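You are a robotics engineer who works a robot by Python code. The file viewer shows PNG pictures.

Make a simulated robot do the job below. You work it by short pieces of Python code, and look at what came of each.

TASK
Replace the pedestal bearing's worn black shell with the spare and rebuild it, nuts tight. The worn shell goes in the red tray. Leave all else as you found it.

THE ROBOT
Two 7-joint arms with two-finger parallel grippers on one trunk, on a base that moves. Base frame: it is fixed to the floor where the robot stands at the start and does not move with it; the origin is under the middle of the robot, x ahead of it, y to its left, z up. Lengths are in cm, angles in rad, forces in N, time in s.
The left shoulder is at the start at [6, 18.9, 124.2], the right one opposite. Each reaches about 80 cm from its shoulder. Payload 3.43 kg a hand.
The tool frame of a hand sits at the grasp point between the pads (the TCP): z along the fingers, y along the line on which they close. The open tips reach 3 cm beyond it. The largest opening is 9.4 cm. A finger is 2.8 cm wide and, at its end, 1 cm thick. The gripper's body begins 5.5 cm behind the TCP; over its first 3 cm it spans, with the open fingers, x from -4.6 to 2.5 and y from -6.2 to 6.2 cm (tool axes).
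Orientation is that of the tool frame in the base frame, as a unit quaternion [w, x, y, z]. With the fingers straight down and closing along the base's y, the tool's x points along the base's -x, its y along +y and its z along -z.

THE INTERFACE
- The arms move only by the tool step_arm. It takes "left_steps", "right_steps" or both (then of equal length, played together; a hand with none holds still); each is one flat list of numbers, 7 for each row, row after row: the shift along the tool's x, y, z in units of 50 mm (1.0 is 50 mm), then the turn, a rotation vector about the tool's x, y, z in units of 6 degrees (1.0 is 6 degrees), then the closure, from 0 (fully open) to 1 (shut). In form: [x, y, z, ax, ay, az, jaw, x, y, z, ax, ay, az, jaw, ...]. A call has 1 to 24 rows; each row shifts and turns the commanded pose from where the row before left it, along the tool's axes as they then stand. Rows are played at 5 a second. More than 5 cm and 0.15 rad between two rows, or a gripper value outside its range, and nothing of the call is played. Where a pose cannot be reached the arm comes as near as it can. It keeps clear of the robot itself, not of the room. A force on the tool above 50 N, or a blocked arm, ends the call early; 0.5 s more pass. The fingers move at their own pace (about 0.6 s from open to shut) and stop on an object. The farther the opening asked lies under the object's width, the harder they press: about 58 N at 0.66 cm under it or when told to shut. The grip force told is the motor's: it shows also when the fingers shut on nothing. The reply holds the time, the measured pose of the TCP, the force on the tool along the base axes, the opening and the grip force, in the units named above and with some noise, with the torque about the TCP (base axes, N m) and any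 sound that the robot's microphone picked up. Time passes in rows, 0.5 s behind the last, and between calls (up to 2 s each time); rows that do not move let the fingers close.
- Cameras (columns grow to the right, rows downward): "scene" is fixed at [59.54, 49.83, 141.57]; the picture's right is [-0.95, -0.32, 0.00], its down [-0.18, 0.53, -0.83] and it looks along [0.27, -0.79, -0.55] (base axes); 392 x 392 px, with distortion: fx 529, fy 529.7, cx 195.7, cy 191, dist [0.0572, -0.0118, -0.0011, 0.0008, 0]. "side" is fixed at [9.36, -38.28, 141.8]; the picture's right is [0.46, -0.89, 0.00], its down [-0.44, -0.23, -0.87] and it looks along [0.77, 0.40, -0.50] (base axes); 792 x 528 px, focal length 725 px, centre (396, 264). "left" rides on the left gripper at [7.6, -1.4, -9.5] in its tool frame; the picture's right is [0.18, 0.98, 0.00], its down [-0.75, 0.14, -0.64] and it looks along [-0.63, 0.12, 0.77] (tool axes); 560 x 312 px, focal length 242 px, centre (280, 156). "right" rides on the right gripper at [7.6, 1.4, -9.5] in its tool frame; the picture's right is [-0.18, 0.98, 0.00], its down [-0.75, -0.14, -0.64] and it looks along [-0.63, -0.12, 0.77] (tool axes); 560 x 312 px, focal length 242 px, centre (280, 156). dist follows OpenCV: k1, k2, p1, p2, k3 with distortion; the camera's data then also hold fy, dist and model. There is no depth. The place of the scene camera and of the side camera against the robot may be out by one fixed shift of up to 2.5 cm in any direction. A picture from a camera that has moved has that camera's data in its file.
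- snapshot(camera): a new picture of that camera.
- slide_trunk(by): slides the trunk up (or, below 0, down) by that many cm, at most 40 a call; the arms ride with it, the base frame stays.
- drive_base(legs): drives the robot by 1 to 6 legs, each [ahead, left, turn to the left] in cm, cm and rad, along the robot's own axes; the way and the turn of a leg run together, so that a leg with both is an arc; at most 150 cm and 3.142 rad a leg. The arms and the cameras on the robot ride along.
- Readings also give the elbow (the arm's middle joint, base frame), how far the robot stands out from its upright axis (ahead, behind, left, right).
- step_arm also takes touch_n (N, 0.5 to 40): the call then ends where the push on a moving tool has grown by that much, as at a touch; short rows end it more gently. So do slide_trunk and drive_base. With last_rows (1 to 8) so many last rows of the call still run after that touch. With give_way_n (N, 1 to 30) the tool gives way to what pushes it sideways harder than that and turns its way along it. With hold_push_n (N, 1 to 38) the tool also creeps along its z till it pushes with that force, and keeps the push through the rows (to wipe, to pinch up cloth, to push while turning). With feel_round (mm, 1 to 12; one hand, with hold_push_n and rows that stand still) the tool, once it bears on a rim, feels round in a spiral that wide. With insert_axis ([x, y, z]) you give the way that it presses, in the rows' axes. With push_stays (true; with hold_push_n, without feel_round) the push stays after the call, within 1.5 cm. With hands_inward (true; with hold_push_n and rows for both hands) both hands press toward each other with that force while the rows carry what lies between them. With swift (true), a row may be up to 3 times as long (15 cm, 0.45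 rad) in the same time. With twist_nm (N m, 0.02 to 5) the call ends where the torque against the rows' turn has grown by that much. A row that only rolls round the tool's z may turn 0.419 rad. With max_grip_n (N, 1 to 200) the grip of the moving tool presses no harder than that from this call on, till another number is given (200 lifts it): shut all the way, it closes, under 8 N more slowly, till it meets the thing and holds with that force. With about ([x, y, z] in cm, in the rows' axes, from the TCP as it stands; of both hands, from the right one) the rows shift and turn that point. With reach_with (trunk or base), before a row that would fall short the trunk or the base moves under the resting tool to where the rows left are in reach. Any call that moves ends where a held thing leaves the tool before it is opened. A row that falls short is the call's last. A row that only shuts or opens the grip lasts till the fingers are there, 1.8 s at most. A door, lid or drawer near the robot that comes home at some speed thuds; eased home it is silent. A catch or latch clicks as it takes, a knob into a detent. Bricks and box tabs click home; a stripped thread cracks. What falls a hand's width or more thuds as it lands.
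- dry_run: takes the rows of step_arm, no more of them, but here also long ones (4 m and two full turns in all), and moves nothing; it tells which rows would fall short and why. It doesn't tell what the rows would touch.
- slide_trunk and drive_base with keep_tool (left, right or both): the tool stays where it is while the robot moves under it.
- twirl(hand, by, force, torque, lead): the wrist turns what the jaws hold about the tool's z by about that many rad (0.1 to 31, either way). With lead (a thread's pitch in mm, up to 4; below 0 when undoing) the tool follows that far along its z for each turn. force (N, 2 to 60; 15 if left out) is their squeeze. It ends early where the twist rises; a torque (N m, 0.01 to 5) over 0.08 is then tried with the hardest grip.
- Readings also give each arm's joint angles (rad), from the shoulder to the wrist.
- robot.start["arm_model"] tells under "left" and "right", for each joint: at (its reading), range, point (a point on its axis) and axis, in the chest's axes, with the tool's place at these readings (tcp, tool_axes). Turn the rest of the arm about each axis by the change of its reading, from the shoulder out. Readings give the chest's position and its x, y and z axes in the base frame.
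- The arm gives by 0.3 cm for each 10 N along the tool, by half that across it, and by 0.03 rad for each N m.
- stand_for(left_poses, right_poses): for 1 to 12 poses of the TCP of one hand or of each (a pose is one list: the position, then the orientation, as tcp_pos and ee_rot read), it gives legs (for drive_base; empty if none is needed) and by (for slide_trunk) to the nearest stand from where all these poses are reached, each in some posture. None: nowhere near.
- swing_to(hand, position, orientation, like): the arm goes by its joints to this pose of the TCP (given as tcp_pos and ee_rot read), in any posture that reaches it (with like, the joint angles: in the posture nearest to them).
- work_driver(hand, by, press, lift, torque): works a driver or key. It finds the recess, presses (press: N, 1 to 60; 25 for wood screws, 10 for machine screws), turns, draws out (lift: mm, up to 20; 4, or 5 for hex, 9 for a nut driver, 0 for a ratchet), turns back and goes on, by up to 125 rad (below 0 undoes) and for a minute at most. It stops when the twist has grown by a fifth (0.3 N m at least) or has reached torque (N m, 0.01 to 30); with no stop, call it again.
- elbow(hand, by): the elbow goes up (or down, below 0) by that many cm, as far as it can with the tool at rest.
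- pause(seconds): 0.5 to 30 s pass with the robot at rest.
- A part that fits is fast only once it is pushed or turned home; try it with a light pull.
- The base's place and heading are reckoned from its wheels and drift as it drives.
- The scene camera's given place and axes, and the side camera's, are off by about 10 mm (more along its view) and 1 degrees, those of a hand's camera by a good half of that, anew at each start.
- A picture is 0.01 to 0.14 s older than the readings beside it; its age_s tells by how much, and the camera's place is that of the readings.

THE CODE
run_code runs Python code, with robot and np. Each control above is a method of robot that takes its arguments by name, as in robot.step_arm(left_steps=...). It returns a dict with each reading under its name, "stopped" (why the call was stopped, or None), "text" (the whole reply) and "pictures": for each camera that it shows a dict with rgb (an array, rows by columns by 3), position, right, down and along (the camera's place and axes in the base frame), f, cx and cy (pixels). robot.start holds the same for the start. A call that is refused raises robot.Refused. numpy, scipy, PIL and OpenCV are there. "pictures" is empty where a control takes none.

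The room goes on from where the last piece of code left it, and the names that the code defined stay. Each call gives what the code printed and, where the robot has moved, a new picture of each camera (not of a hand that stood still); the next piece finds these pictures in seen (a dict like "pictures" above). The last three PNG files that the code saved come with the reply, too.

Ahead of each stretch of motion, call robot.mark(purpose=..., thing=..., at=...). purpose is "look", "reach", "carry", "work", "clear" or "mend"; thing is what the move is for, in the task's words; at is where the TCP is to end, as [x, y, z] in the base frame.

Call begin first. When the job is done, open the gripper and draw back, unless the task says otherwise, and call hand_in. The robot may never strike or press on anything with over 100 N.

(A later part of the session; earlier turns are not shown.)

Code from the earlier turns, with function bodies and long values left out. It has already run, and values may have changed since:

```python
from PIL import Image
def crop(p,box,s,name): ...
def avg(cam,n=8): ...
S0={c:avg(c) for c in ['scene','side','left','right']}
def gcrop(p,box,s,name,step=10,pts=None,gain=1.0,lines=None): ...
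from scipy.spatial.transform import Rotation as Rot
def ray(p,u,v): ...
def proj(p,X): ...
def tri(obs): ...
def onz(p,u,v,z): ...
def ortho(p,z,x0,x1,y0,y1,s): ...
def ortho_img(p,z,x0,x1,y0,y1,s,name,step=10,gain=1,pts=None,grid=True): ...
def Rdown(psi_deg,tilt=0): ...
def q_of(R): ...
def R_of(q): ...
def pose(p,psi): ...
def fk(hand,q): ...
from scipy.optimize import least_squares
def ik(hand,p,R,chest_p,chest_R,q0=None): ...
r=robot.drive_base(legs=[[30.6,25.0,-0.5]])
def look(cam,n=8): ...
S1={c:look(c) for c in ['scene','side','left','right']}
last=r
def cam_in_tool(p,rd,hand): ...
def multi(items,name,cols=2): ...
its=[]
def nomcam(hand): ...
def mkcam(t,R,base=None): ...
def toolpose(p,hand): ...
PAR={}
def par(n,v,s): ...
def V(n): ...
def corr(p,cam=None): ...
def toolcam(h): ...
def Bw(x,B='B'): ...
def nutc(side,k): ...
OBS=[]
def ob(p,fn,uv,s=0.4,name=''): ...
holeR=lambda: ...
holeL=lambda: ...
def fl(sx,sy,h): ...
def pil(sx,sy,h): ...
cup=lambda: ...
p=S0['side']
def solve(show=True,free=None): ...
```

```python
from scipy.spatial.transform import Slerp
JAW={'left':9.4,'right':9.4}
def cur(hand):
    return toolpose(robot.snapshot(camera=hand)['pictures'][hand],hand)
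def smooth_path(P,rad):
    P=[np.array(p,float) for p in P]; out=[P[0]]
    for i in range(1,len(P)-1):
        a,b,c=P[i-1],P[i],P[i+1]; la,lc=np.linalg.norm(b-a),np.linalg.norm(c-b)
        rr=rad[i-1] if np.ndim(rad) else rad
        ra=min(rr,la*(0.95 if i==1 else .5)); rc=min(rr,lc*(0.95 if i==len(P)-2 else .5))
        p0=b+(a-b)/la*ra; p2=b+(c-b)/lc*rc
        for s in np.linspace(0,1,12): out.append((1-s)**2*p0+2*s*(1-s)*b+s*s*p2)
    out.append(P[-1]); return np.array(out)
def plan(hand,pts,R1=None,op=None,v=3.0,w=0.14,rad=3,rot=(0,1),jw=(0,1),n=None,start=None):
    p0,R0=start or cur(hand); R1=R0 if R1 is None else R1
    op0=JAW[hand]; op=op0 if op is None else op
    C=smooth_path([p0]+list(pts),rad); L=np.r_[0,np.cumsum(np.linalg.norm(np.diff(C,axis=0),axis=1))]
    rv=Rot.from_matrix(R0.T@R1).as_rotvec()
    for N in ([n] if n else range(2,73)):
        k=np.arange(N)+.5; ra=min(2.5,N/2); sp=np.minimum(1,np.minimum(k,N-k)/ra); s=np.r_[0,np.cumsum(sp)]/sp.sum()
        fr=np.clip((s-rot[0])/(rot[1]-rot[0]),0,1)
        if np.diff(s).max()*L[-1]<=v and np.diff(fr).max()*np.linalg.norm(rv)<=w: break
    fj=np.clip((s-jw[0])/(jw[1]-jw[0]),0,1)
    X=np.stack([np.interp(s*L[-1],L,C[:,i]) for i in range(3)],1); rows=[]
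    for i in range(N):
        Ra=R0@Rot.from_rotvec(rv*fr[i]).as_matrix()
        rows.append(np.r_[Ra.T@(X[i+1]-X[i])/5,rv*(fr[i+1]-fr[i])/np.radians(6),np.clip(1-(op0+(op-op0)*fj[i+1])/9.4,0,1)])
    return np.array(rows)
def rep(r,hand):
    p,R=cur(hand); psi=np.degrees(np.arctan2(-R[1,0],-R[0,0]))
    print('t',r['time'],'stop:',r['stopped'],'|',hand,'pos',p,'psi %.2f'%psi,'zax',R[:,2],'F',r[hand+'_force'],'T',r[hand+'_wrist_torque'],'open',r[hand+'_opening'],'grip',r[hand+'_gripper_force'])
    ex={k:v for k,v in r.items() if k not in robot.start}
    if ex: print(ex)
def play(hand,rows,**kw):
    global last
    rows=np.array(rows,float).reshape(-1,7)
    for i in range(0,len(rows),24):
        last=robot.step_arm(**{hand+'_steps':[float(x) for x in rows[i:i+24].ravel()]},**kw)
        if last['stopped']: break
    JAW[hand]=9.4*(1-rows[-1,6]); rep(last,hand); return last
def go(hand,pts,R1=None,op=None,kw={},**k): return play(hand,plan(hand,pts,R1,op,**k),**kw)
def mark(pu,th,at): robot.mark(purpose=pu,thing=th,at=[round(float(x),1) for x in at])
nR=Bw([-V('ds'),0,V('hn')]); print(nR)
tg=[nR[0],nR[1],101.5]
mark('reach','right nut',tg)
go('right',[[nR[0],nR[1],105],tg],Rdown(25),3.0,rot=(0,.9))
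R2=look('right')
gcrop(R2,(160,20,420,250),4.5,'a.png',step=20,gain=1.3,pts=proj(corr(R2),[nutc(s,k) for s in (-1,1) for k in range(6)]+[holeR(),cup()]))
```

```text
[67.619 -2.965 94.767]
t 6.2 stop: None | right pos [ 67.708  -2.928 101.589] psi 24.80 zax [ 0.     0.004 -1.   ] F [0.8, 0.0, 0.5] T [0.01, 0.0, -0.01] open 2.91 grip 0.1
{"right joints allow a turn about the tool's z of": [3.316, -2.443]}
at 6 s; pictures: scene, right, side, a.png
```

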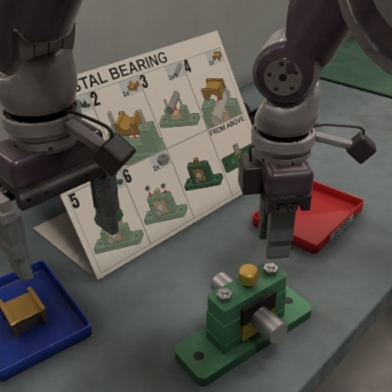

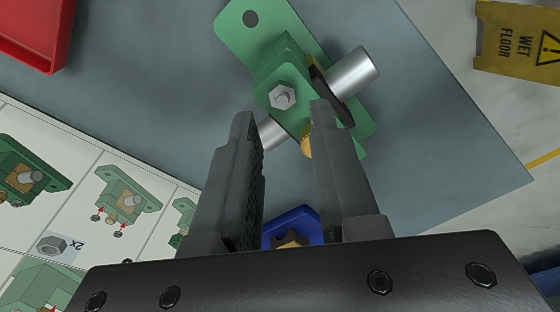

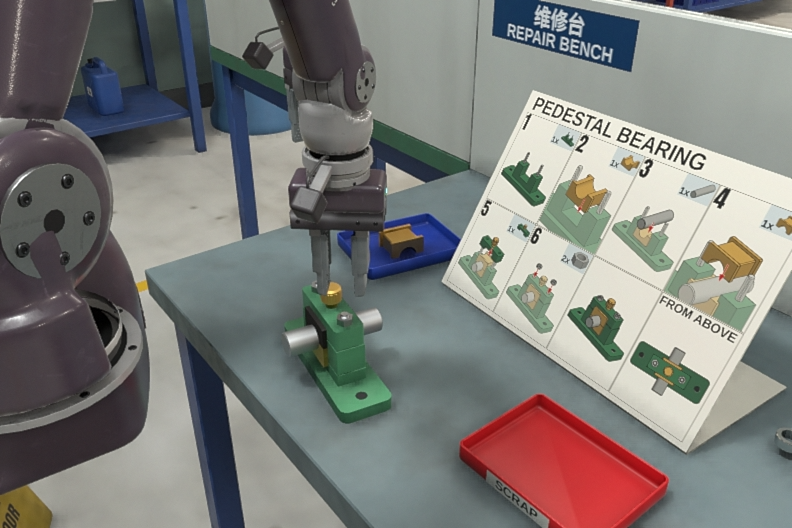

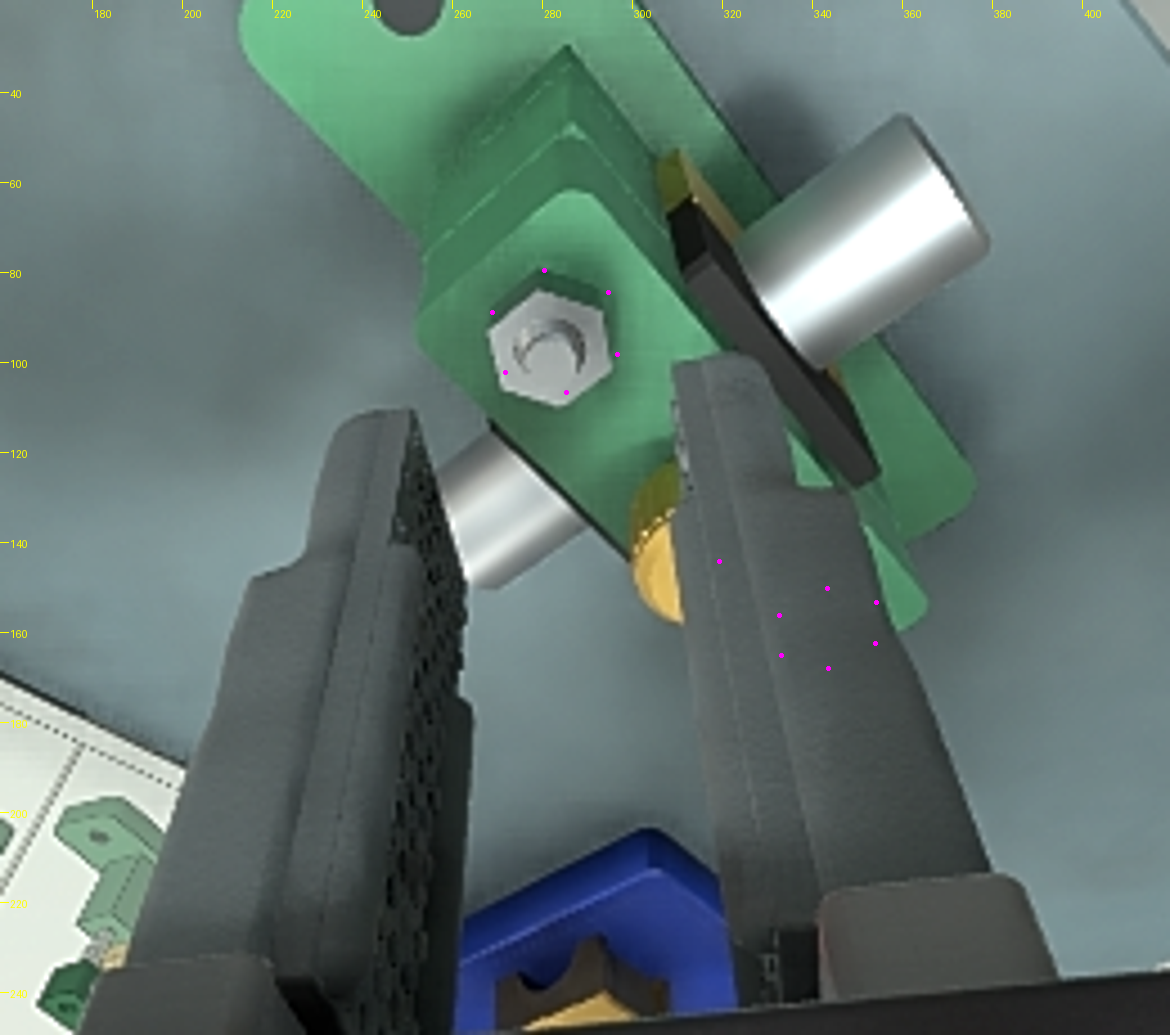

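```python
gcrop(R2,(235,0,365,135),9,'a.png',gain=1.3)
Sc2=look('scene');Sd2=look('side')
gcrop(Sd2,(290,220,390,340),9,'b.png',gain=1.2)
gcrop(Sc2,(225,190,315,290),10,'c.png',gain=1.6)
print(last['text'])
```

```text
time: 6.2
left_tcp_pos: [87.26, 12.28, 108.19]
left_ee_rot: [-0.001, 0.243, 0.97, 0.0]
left_force: [0.3, 0.1, -0.3]
left_wrist_torque: [0.0, 0.0, 0.05]
left_opening: 9.4
left_gripper_force: 0.0
left_joint angles: [0.051, 0.487, 0.307, 1.627, 0.0, 0.721, -0.052]
left_elbow: [68.64, 21.06, 146.99]
right_tcp_pos: [67.7, -2.97, 101.54]
right_ee_rot: [0.0, -0.215, 0.977, 0.002]
right_force: [0.8, 0.0, 0.5]
right_wrist_torque: [0.01, 0.0, -0.01]
right_opening: 2.91
right_gripper_force: 0.1
right_joint angles: [-0.497, 0.414, 0.532, 1.756, 0.007, 0.438, -0.431]
right_elbow: [52.77, -3.04, 145.15]
right joints allow a turn about the tool's z of: [3.316, -2.443]
trunk travel left (down, up): [-81.4, 17.6]
robot x, y, heading: [34.94, 16.31, -0.487]
stands out: [52.4, 25.8, 27.3, 27.7]
chest position: [35.42, 16.2, 124.15]
chest axes: [[0.882, -0.4713, -0.0018], [0.4713, 0.882, -0.0006], [0.0018, -0.0003, 1.0]]
at 6 s; pictures: a.png, b.png, c.png
```

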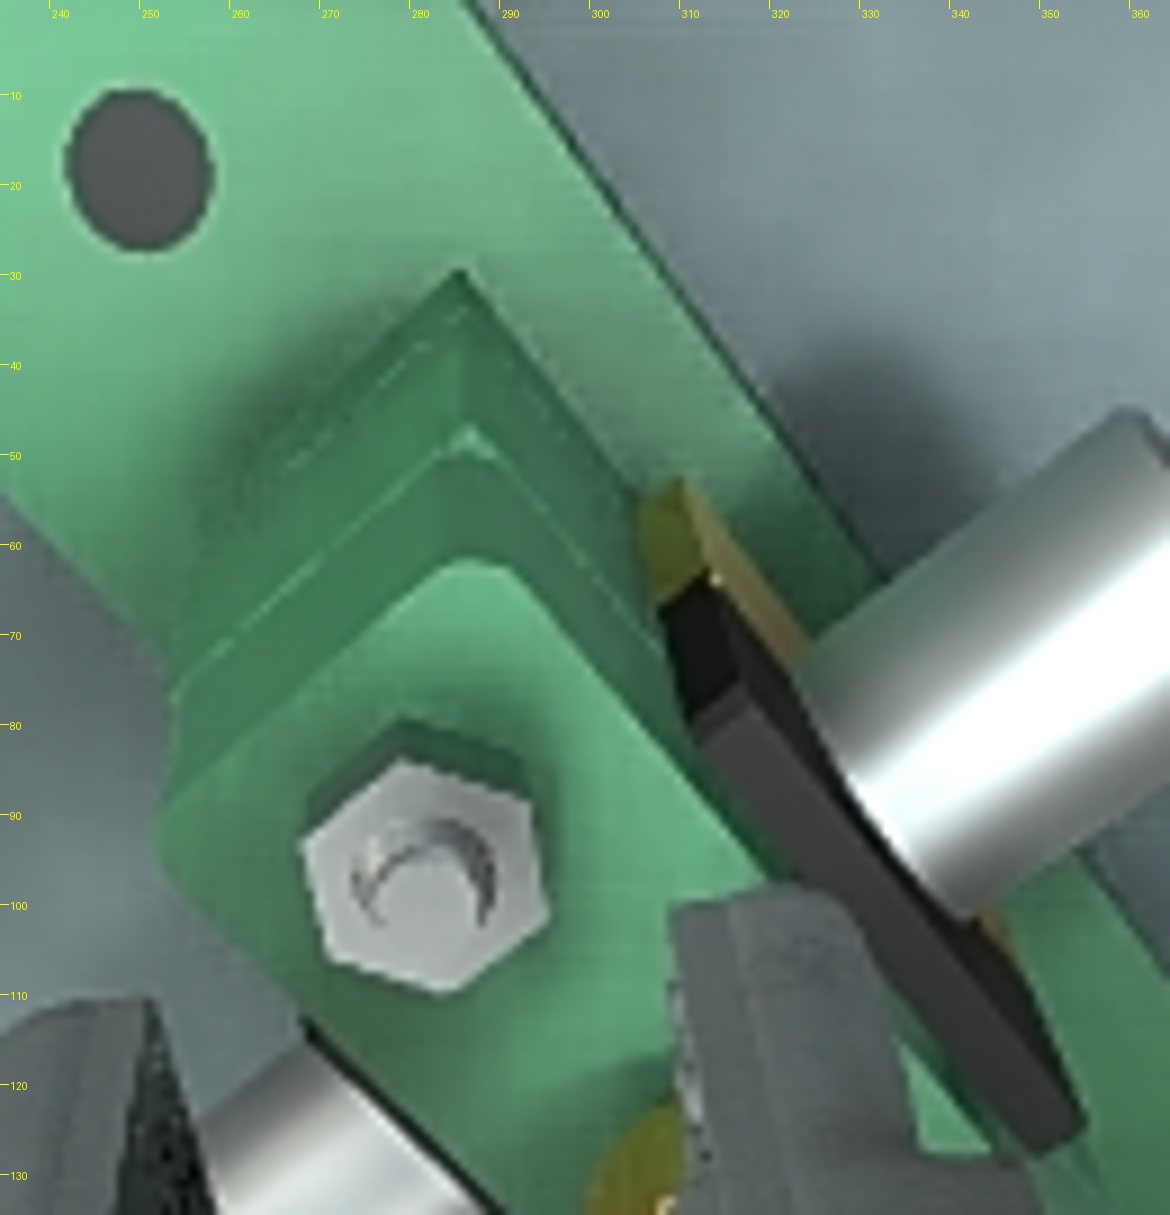

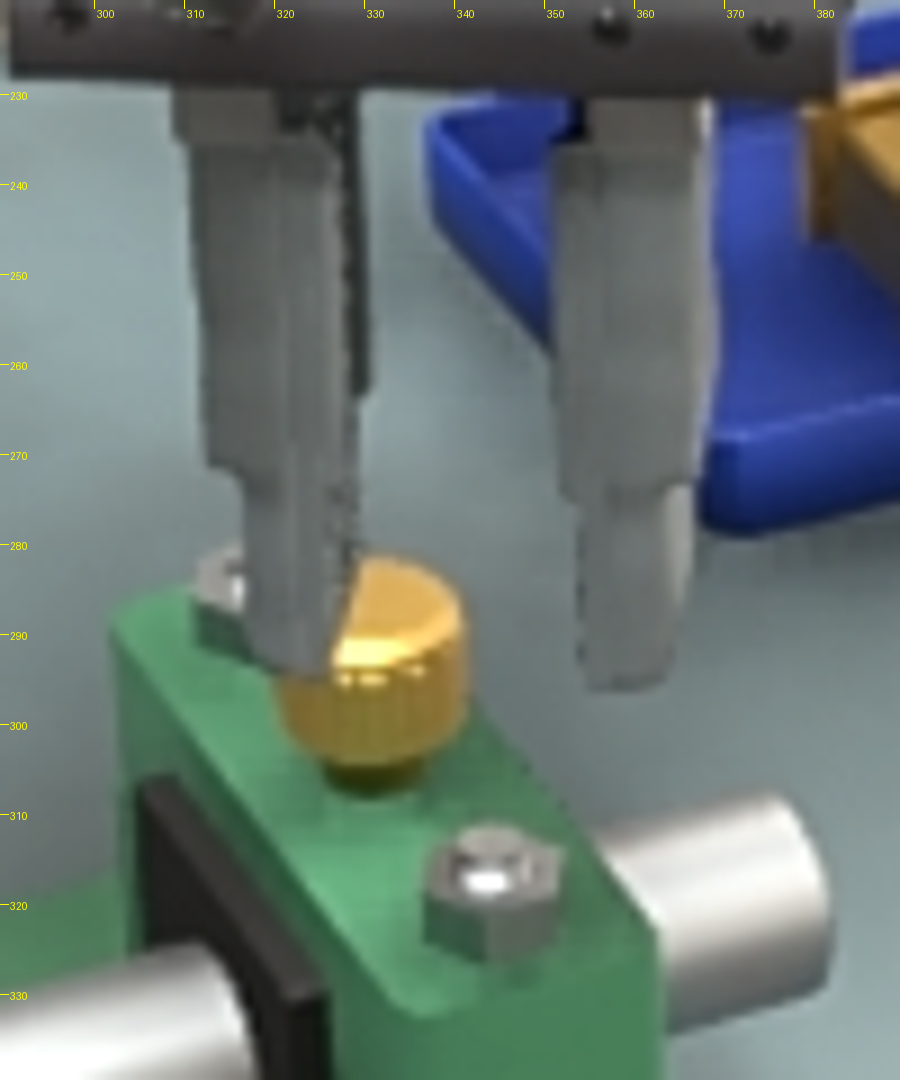

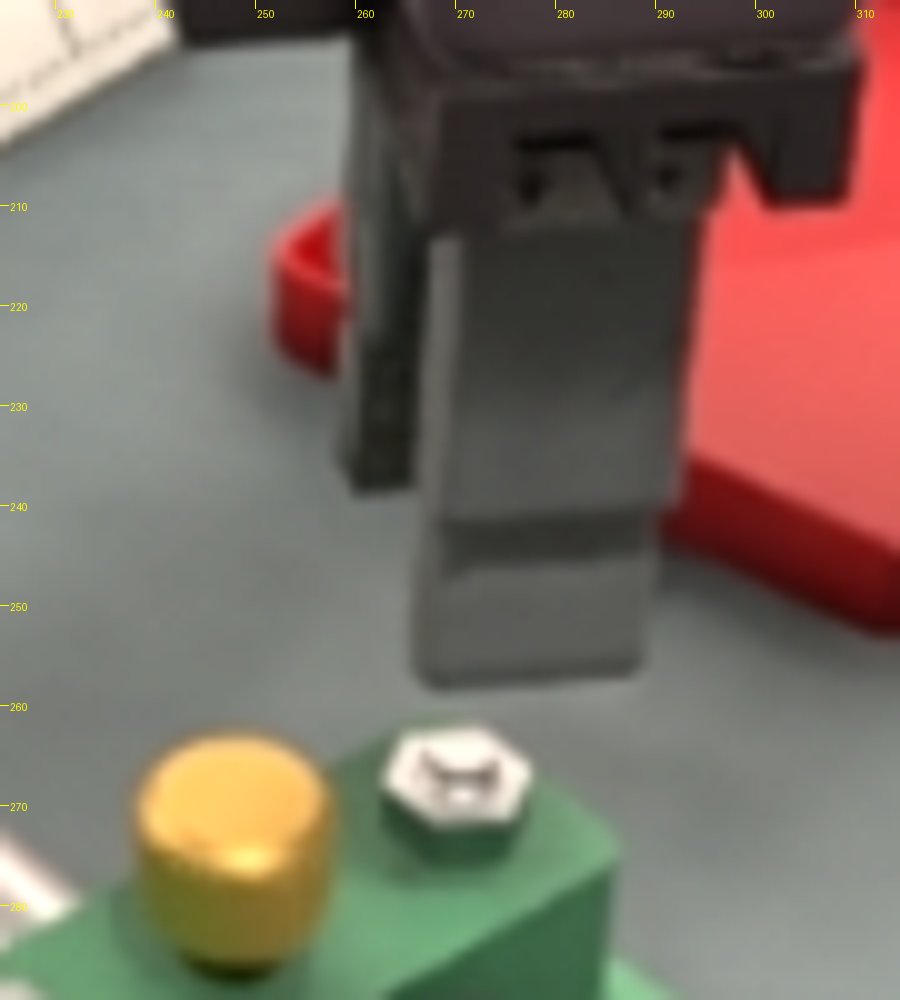

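```python
def px(o,s): return lambda X,Y:(X/s+o[0]-.5,Y/s+o[1]-.5)
c=px((235,0),9); p=R2
ob(p,holeR,c(139.5,170.5),.25,'r2 hole')
for k,XY in zip([1,0,5,4,3,2],[(532,798),(551,915),(447,996),(326,958),(299,843),(404,757)]): ob(p,lambda k=k:nutc(-1,k),c(*XY),.4,'r2 nut')
for k,XY in [(2,(403,716)),(1,(522,757))]: ob(p,lambda k=k:nutc(-1,k)+[0,0,V('hc')-V('hn')],c(*XY),.5,'r2 nutb')
ob(S1['right'],lambda:nutc(-1,1)+[0,0,V('hc')-V('hn')],px((335,0),7)(575,500),.5,'r1 nutb')
ob(S1['right'],lambda:nutc(1,1)+[0,0,V('hc')-V('hn')],px((335,0),7)(1082,469),.5,'r1 nutb')
for a,XY in [((-1,1,'hf'),(745,680)),((1,1,'hf'),(1088,1128)),((-1,1,'hs'),(712,570))]: ob(p,fl(*a),c(*XY),.6,'r2 fl')
for a,XY in [((-1,1,'hb'),(461,267)),((-1,1,'hp'),(469,424))]: ob(p,pil(*a),c(*XY),.5,'r2 pil')
def tip(sx,sy,op): return np.array([sx*V('tipx'),sy*(V('tipy')-4.7+op/2),V('tipz')])
tc=toolcam('right')
ob(tc,lambda:tip(1,-1,2.91),c(152,997),.6,'tip2'); ob(tc,lambda:tip(1,1,2.91),c(669,904),.6,'tip2')
t2,Rr2=toolpose(R2,'right')
ob(Sd2,lambda:t2+Rr2@tip(1,1,2.91),(326.2,295.1),.6,'sd tip'); ob(Sd2,lambda:t2+Rr2@tip(1,-1,2.91),(354.7,296.4),.6,'sd tip')
for (sy,i),uv in [((1,2),(296.9,221.4)),((-1,1),(357.5,222.7)),((-1,2),(375.1,223.6))]:
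    ob(Sd2,lambda sy=sy,i=i:t2+Rr2@[V('scr')[0],sy*V('scr')[i],V('scr')[3]],uv,.6,'sd scr')
ob(Sc2,lambda:t2+Rr2@tip(-1,-1,2.91),(259.8,239.2),.6,'sc tip')
solve(); print(Bw([-V('ds'),0,V('hn')]),Bw([V('ds'),0,V('hc')]),cup())
```

```text
c_right [-0.207 -0.735  0.9   -0.021 -0.003  0.001] +- [0.023 0.045 0.06  0.002 0.002 0.001]
c_left [ 0.375  0.335  0.373 -0.007  0.006 -0.012] +- [0.025 0.054 0.064 0.003 0.002 0.002]
c_side [ 2.039  0.398  0.551 -0.003 -0.004 -0.003] +- [0.387 0.403 0.445 0.005 0.005 0.003]
c_scene [-0.676  0.496  0.149  0.015 -0.002  0.015] +- [0.396 0.466 0.349 0.007 0.006 0.003]
tipx [1.393] +- [0.013]
tipy [4.801] +- [0.017]
tipz [2.994] +- [0.05]
scr [ 2.464  2.182  3.979 -6.425] +- [0.055 0.023 0.04  0.062]
B [70.146  0.253 85.05   0.959] +- [0.045 0.026 0.264 0.003]
dh [8.049] +- [0.04]
ds [3.924] +- [0.016]
hn [9.757] +- [0.246]
rn [1.008] +- [0.009]
fw [2.784] +- [0.021]
fy [2.429] +- [0.021]
hf [7.867] +- [0.247]
hs [5.329] +- [0.247]
pl [5.383] +- [0.035]
pw [1.766] +- [0.021]
hc [8.986] +- [0.249]
hp [6.284] +- [0.247]
hcup [11.5] +- [0.251]
hb [1.376] +- [0.243]
dR [-0.004] +- [0.01]
dL [-0.005] +- [0.017]
{'right tip': 0.61, 'right scr': 0.28, 'left tip': 0.24, 'left scr': 0.12, 'r1 nutR': 0.2, 'r1 nutL': 0.12, 'r1 hole': 0.17, 'r1 cup': 0.6, 'r1 fl': 0.31, 'r1 pil': 0.36, 'sc hL': 0.09, 'sc hR': 0.13, 'sc cup': 0.29, 'sc nR': 0.11, 'sc nL': 0.18, 'sc fl': 0.25, 'sc pil': 0.17, 'sd hR': 0.12, 'sd cup': 0.39, 'sd nR': 0.16, 'sd nL': 0.43, 'sd fl': 0.22, 'sd pil': 0.31, 'r2 hole': 0.2, 'r2 nut': 0.25, 'r2 nutb': 0.28, 'r1 nutb': 0.33, 'r2 fl': 0.37, 'r2 pil': 0.18, 'tip2': 0.38, 'sd tip': 0.3, 'sd scr': 0.2, 'sc tip': 0.69}
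[67.891 -2.959 94.807] [72.4    3.465 94.036] [70.146  0.253 96.551]
at 6 s; pictures: none, as the robot has not moved
```

```python
nR=Bw([-V('ds'),0,V('hc')]); tg=nR+[0,0,3.15]
mark('reach','right nut',tg)
go('right',[tg+[0,0,2],tg],Rdown(25),2.5,v=1.0,jw=(0,.4),kw=dict(touch_n=4))
R3=look('right')
gcrop(R3,(220,70,350,190),8,'a.png',gain=1.3,pts=proj(corr(R3),[nutc(s,k) for s in (-1,1) for k in range(6)]+[holeR(),cup()]))
gcrop(look('side'),(290,260,390,360),9,'b.png',gain=1.2)
```

```text
t 8.6 stop: None | right pos [67.826 -3.061 97.169] psi 25.33 zax [ 0.001 -0.004 -1.   ] F [0.1, 0.1, 0.5] T [0.01, -0.04, 0.01] open 2.5 grip 0.2
{"right joints allow a turn about the tool's z of": [3.316, -2.443]}
at 9 s; pictures: scene, right, side, a.png, b.png
```

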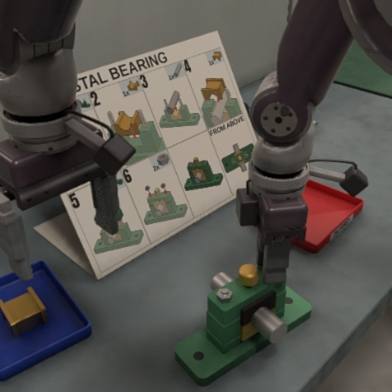

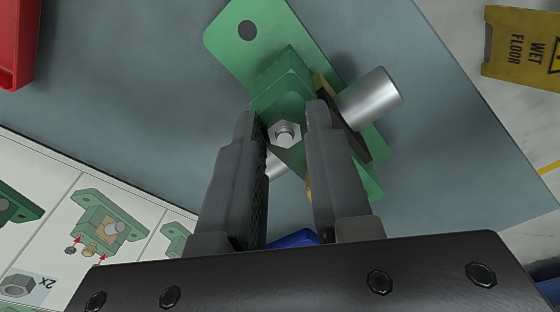

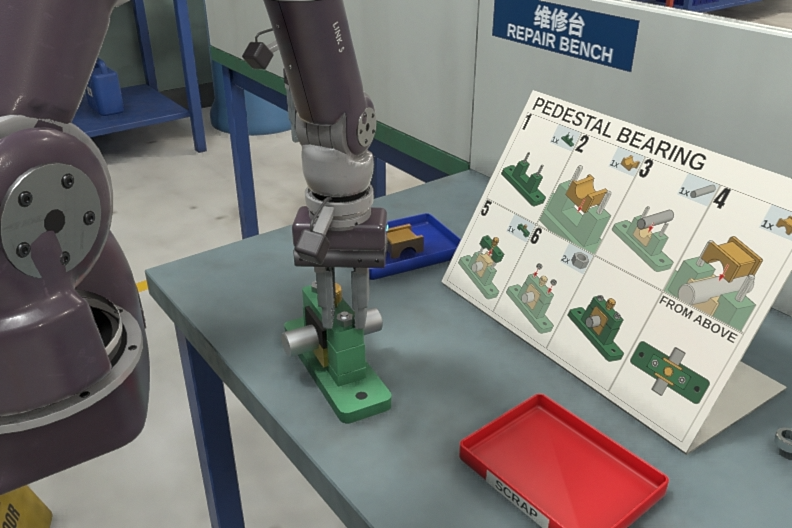

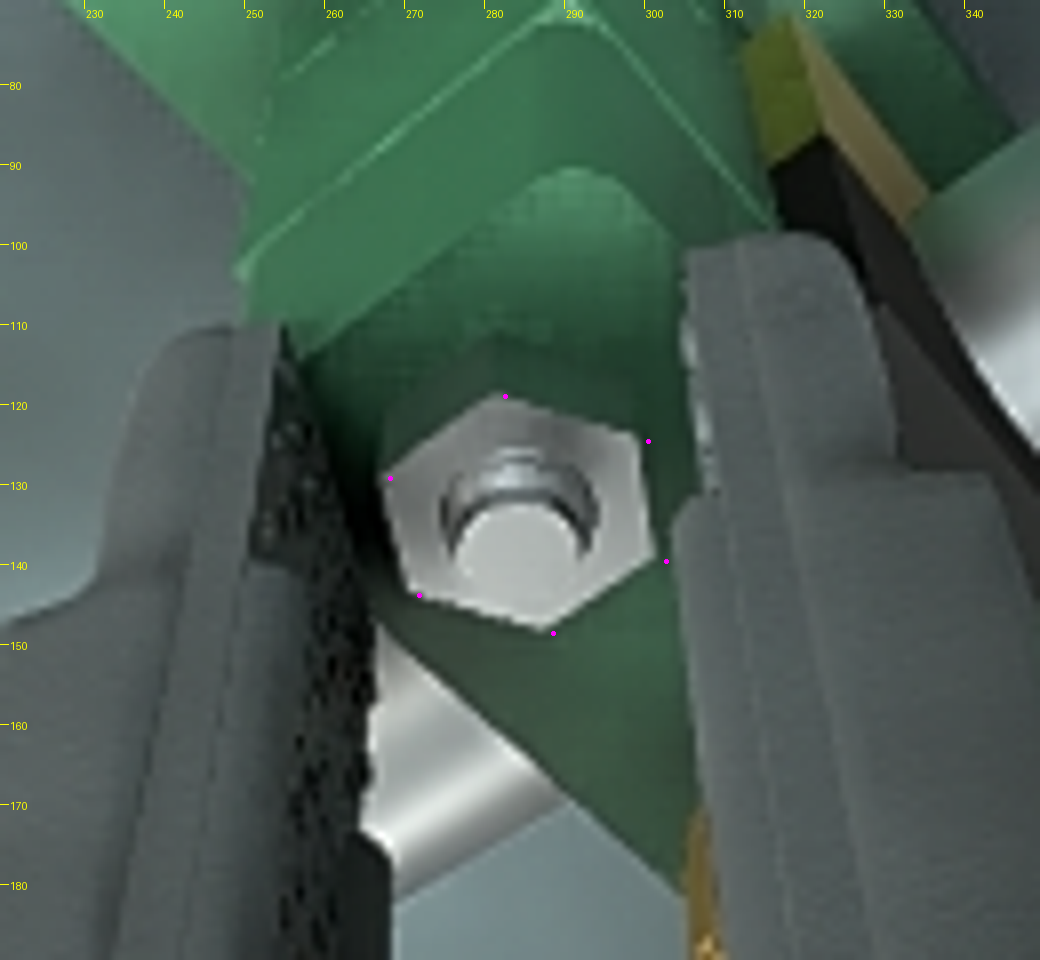

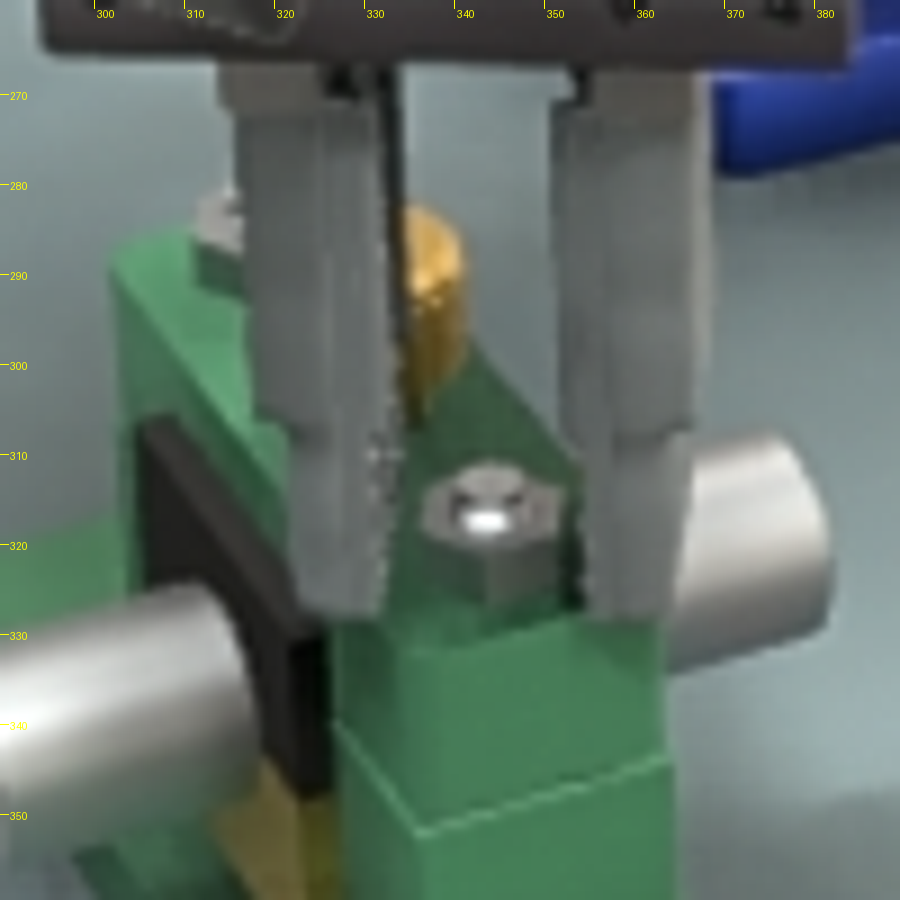

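```python
def in_tool(hand,uv,z):
    o,d=ray(corr(toolcam(hand)),*uv); return o+d*(z-o[2])/d[2]
c=px((220,70),8)
cs=[c(*q) for q in [(636,436),(656,558),(543,631),(408,592),(381,478),(497,393)]]
q=np.array([in_tool('right',uv,2.37) for uv in cs]); print(q.mean(0),np.linalg.norm(q-q.mean(0),axis=1))
mark('work','right nut',tg)
rows=[[0,0,0,0,0,0,1]]+[[0,0,0,0,0,-0.4,1]]*6
r=play('right',rows,twist_nm=1.2)
print(r['text'])
gcrop(look('scene'),(168,235,320,392),6,'b.png',gain=1.4,pts=[(198,355.2),(288,300.1)])
```

```text
[-0.073  0.006  2.37 ] [1.007 1.009 1.016 1.013 0.994 1.01 ]
t 10.5 stop: None | right pos [67.932 -3.078 97.137] psi 39.33 zax [-0.003 -0.004 -1.   ] F [-2.0, 1.9, -0.5] T [0.04, -0.13, -0.1] open 1.57 grip 58.2
{"right joints allow a turn about the tool's z of": [3.665, -2.269]}
time: 10.5
left_tcp_pos: [87.25, 12.3, 108.2]
left_ee_rot: [-0.001, 0.243, 0.97, 0.0]
left_force: [-0.3, 0.1, -1.1]
left_wrist_torque: [-0.01, 0.0, 0.01]
left_opening: 9.4
left_gripper_force: 0.0
left_joint angles: [0.051, 0.489, 0.307, 1.625, 0.0, 0.721, -0.052]
left_elbow: [68.64, 21.06, 146.99]
right_tcp_pos: [67.89, -2.95, 97.35]
right_ee_rot: [-0.001, -0.337, 0.941, -0.002]
right_force: [-2.0, 1.9, -0.5]
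right_wrist_torque: [0.04, -0.13, -0.1]
right_opening: 1.57
right_gripper_force: 58.2
right_joint angles: [-0.499, 0.525, 0.574, 1.696, -0.01, 0.347, -0.668]
right_elbow: [55.26, -2.96, 142.19]
right joints allow a turn about the tool's z of: [3.665, -2.269]
trunk travel left (down, up): [-81.4, 17.6]
robot x, y, heading: [34.94, 16.31, -0.487]
stands out: [52.4, 25.8, 27.3, 27.7]
chest position: [35.4, 16.23, 124.15]
chest axes: [[0.882, -0.4713, -0.0016], [0.4713, 0.882, -0.0007], [0.0017, -0.0001, 1.0]]
at 10 s; pictures: scene, right, side, b.png
```

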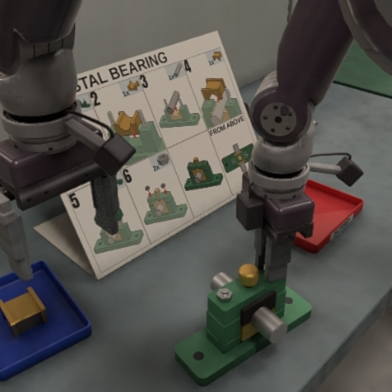

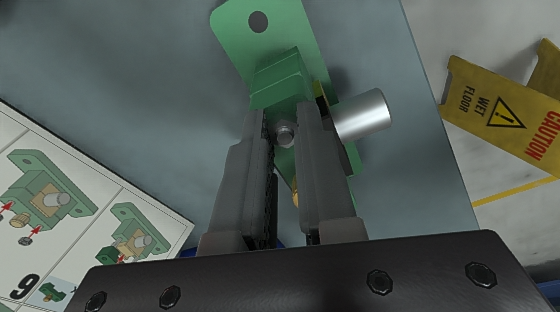

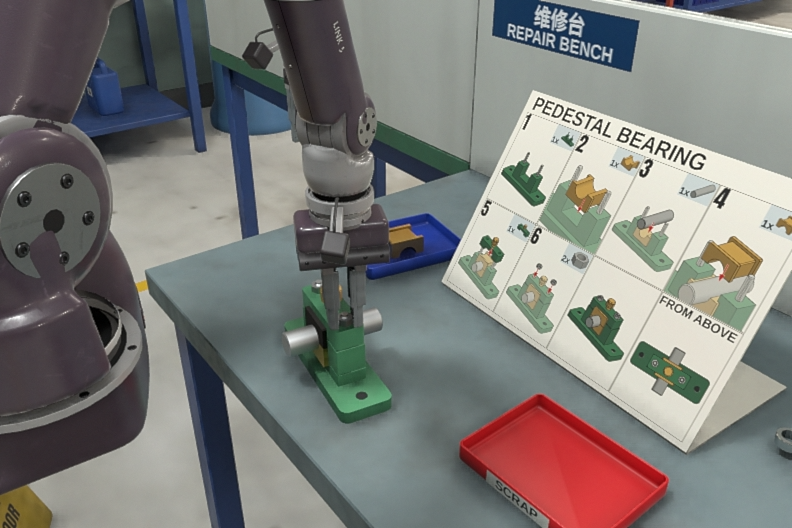

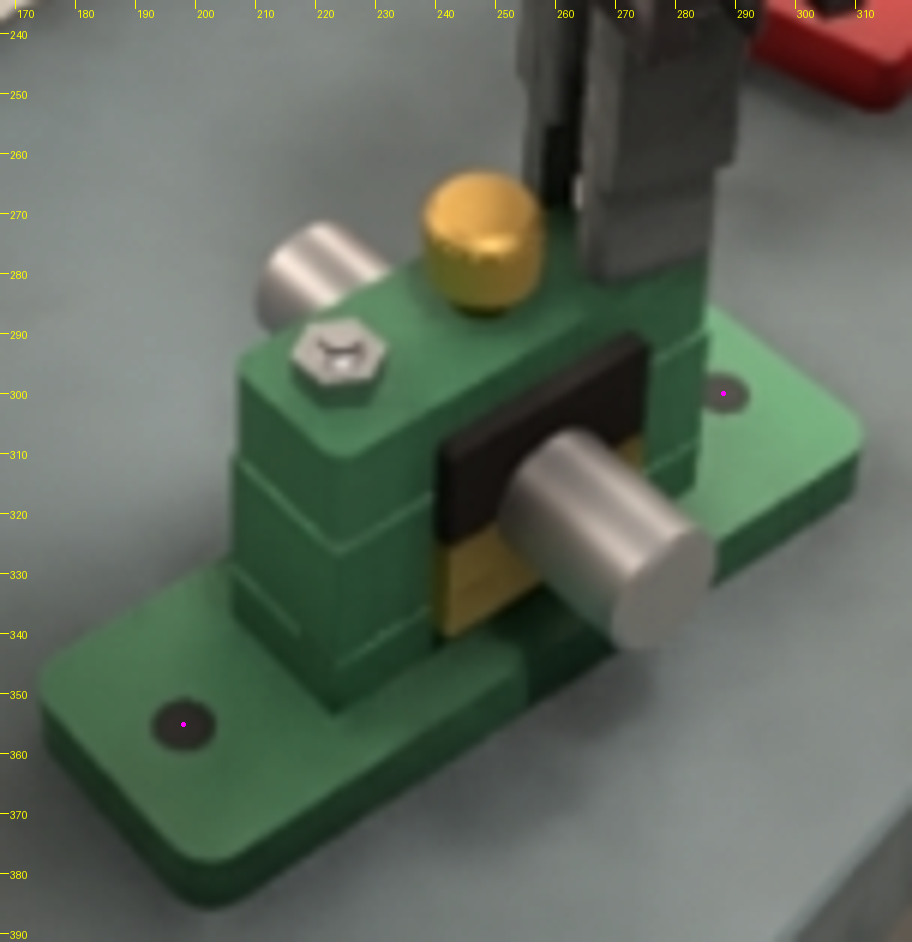

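```python
mark('work','right nut',tg+[0,0,0.3])
r=last=robot.twirl(hand='right',by=-12.5,force=20,torque=0.6,lead=-1.5)
rep(r,'right'); print(r['text'])
R4=look('right')
gcrop(R4,(220,70,350,190),6,'a.png',gain=1.3)
gcrop(look('side'),(290,260,390,360),7,'b.png',gain=1.2)
```

```text
t 40.8 stop: None | right pos [67.923 -2.96  97.504] psi 37.06 zax [ 0.006  0.005 -1.   ] F [0.0, 0.1, -0.5] T [-0.01, 0.0, -0.01] open 2.62 grip 0.0
{'left_mean force': [-0.07, 0.11, 0.37], 'right_mean force': [-0.44, 0.33, -0.57], 'fingers rolled': -12.497, 'strokes': 6}
time: 40.8
left_tcp_pos: [87.27, 12.27, 108.18]
left_ee_rot: [-0.001, 0.243, 0.97, 0.0]
left_force: [0.1, -0.7, -1.2]
left_mean force: [-0.07, 0.11, 0.37]
left_wrist_torque: [0.01, 0.0, -0.04]
left_opening: 9.4
left_gripper_force: 0.0
left_joint angles: [0.051, 0.489, 0.307, 1.627, 0.0, 0.721, -0.052]
left_elbow: [68.64, 21.06, 146.99]
right_tcp_pos: [67.88, -3.1, 97.55]
right_ee_rot: [0.003, -0.318, 0.948, 0.001]
right_force: [0.0, 0.1, -0.5]
right_mean force: [-0.44, 0.33, -0.57]
right_wrist_torque: [-0.01, 0.0, -0.01]
right_opening: 2.62
right_gripper_force: 0.0
right_joint angles: [-0.496, 0.494, 0.614, 1.676, 0.01, 0.353, -0.653]
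right_elbow: [54.69, -3.18, 142.18]
trunk travel left (down, up): [-81.4, 17.6]
robot x, y, heading: [34.94, 16.31, -0.487]
stands out: [52.4, 25.8, 27.3, 27.7]
chest position: [35.43, 16.19, 124.15]
chest axes: [[0.8819, -0.4714, -0.0019], [0.4714, 0.8819, -0.0006], [0.0019, -0.0004, 1.0]]
fingers rolled: -12.497
strokes: 6
at 41 s; pictures: scene, right, side, a.png, b.png
```

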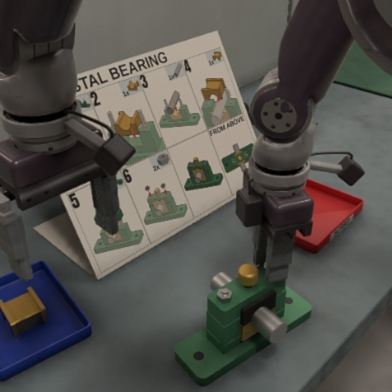

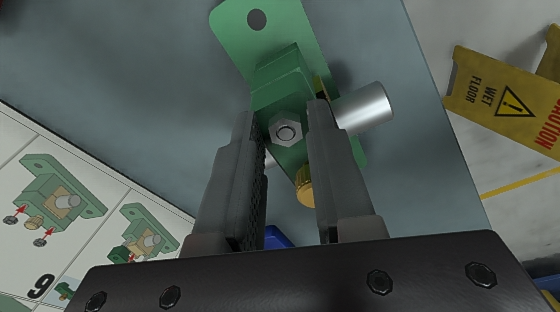

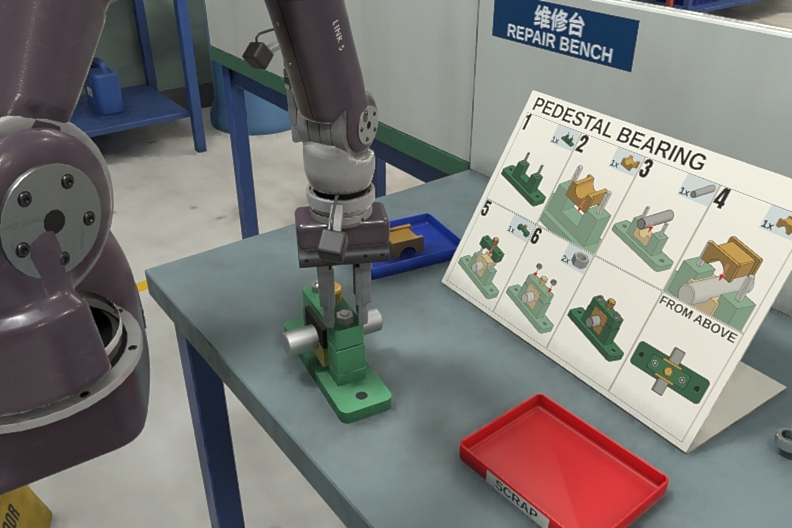

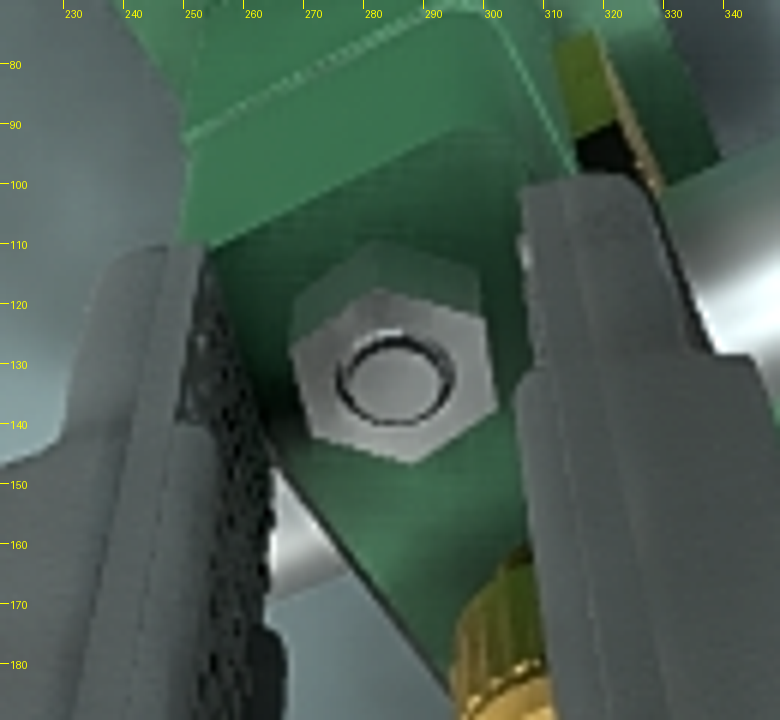

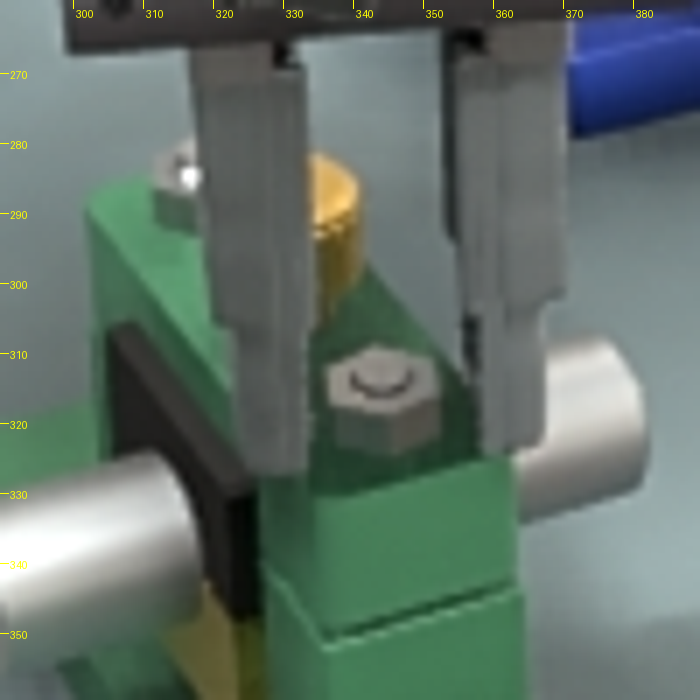

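```python
Sd4=look('side');Sc4=look('scene')
multi([(S0['side'],(275,270,405,430),5,{}),(Sd4,(275,270,405,430),5,{})],'a.png')
multi([(S0['scene'],(168,255,320,392),4.5,dict(gain=1.4)),(Sc4,(168,255,320,392),4.5,dict(gain=1.4))],'b.png')
```

```text
at 41 s; pictures: a.png, b.png
```

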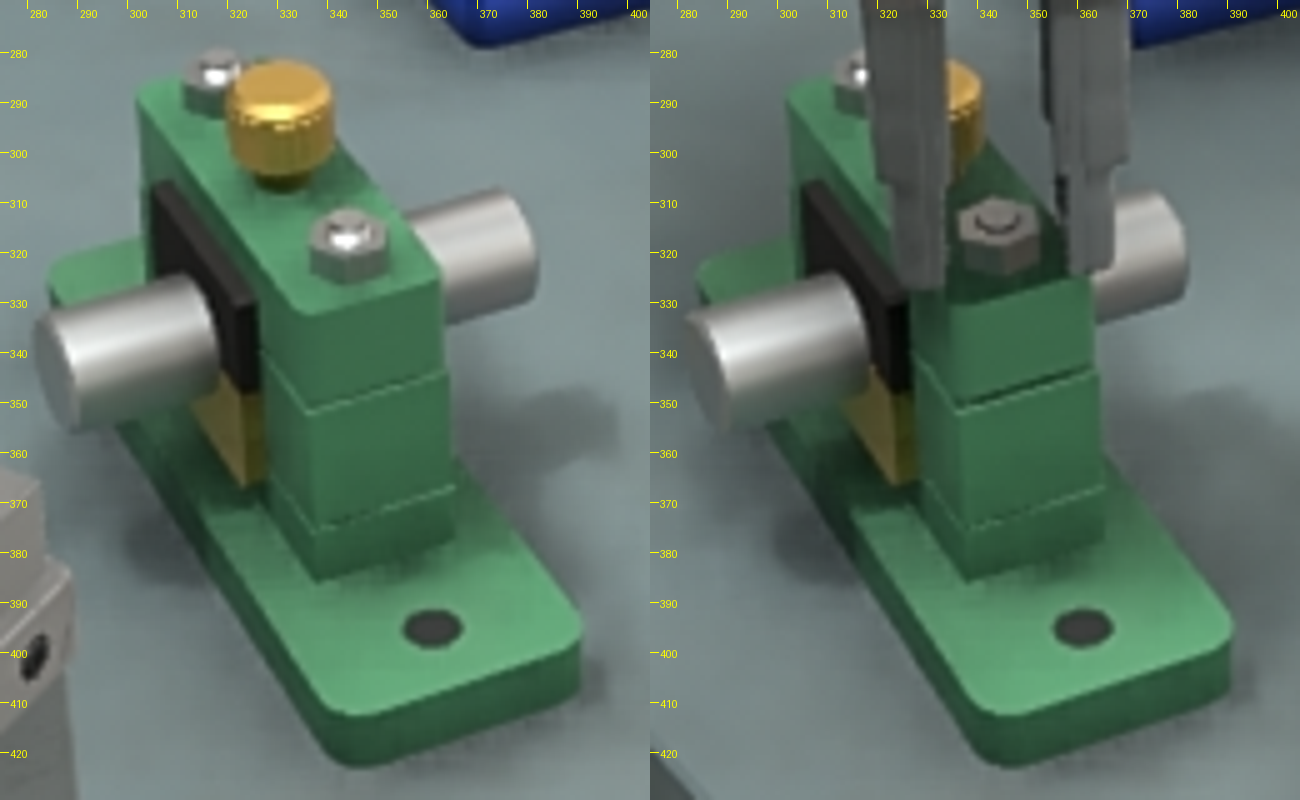

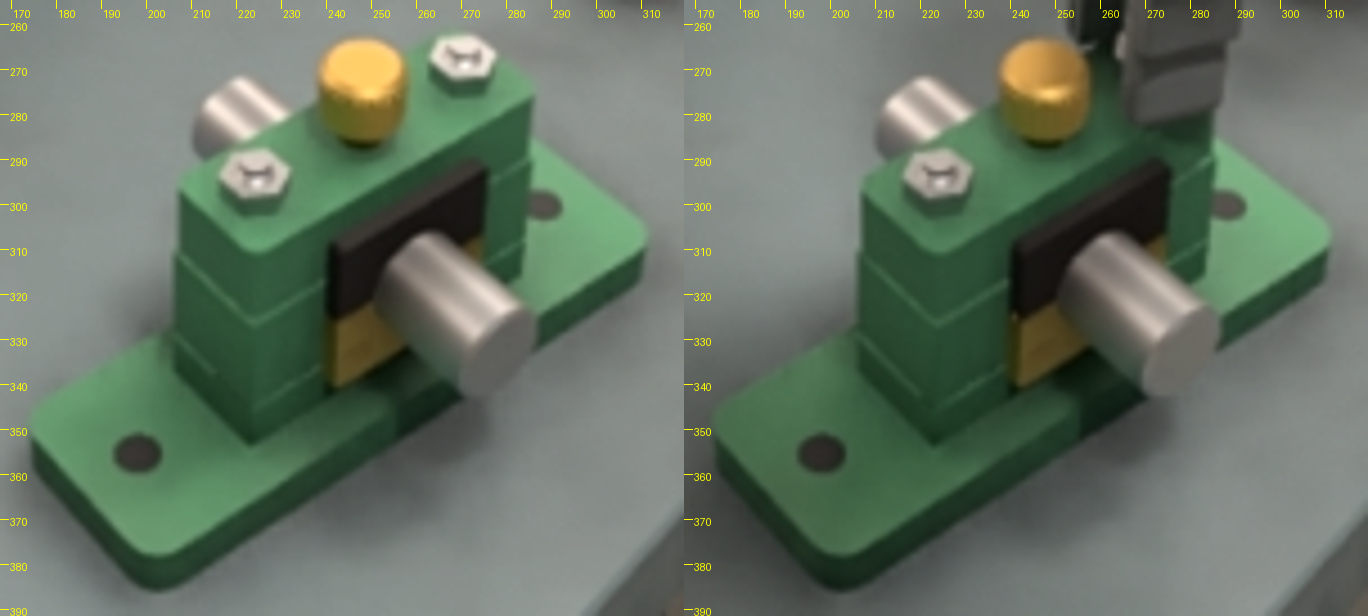

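```python
def roll_rows(dpsi,dz,jaw,wmax=23.5):
    # dpsi: degrees, + = counter-clockwise from above ; dz: cm up
    for N in range(2,40):
        k=np.arange(N)+.5; sp=np.minimum(1,np.minimum(k,N-k)/min(1.5,N/2)); sp/=sp.sum()
        if sp.max()*abs(dpsi)<=wmax: break
    return [[0,0,-dz*s/5,0,0,-dpsi*s/6,jaw] for s in sp]
def J(op): return 1-op/9.4
def still(j,n=1): return [[0,0,0,0,0,0,j]]*n
PULL=0.1
def undo_stroke(hand,deg):
    rows=still(1)+roll_rows(deg,0.15*deg/360,1)+[[0,0,-PULL/5,0,0,0,1]]+still(1,2)
    return play(hand,rows,max_grip_n=25)
def back_stroke(hand,deg,dz,op=2.3):
    return play(hand,still(J(op))+roll_rows(deg,dz,J(op)))
mark('work','right nut',tg+[0,0,0.9])
try:
    r=undo_stroke('right',120)
except robot.Refused as e: print(e)
```

```text
t 43.8 stop: None | right pos [67.656 -3.084 97.524] psi 157.18 zax [ 0.001  0.007 -1.   ] F [-2.1, -0.4, -2.8] T [-0.1, 0.11, 0.02] open 1.63 grip 22.0
{'left_mean force': [0.06, 0.24, -0.13], 'right_mean force': [-2.69, -0.12, -3.43], "right joints allow a turn about the tool's z of": [5.76, -0.175]}
at 44 s; pictures: scene, right, side
```

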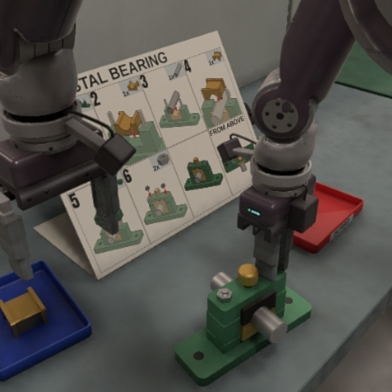

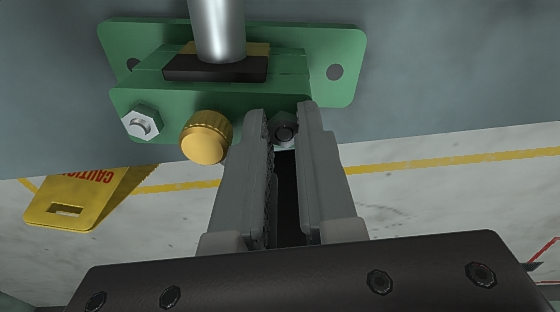

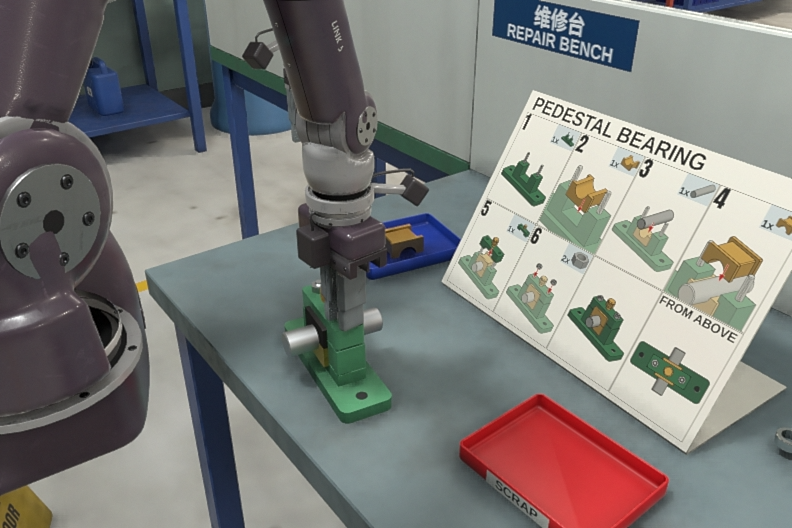

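```python
R5=look('right'); 
gcrop(R5,(95,10,250,170),7,'a.png',gain=1.6,pts=proj(corr(R5),[nutc(1,k) for k in range(6)]+[holeR(),holeL(),cup()]))
gcrop(R5,(220,10,375,170),7,'b.png',gain=1.8,pts=proj(corr(R5),[holeR(),Bw([-V('ds'),0,V('hn')+.3])]))
```

```text
at 44 s; pictures: a.png, b.png
```

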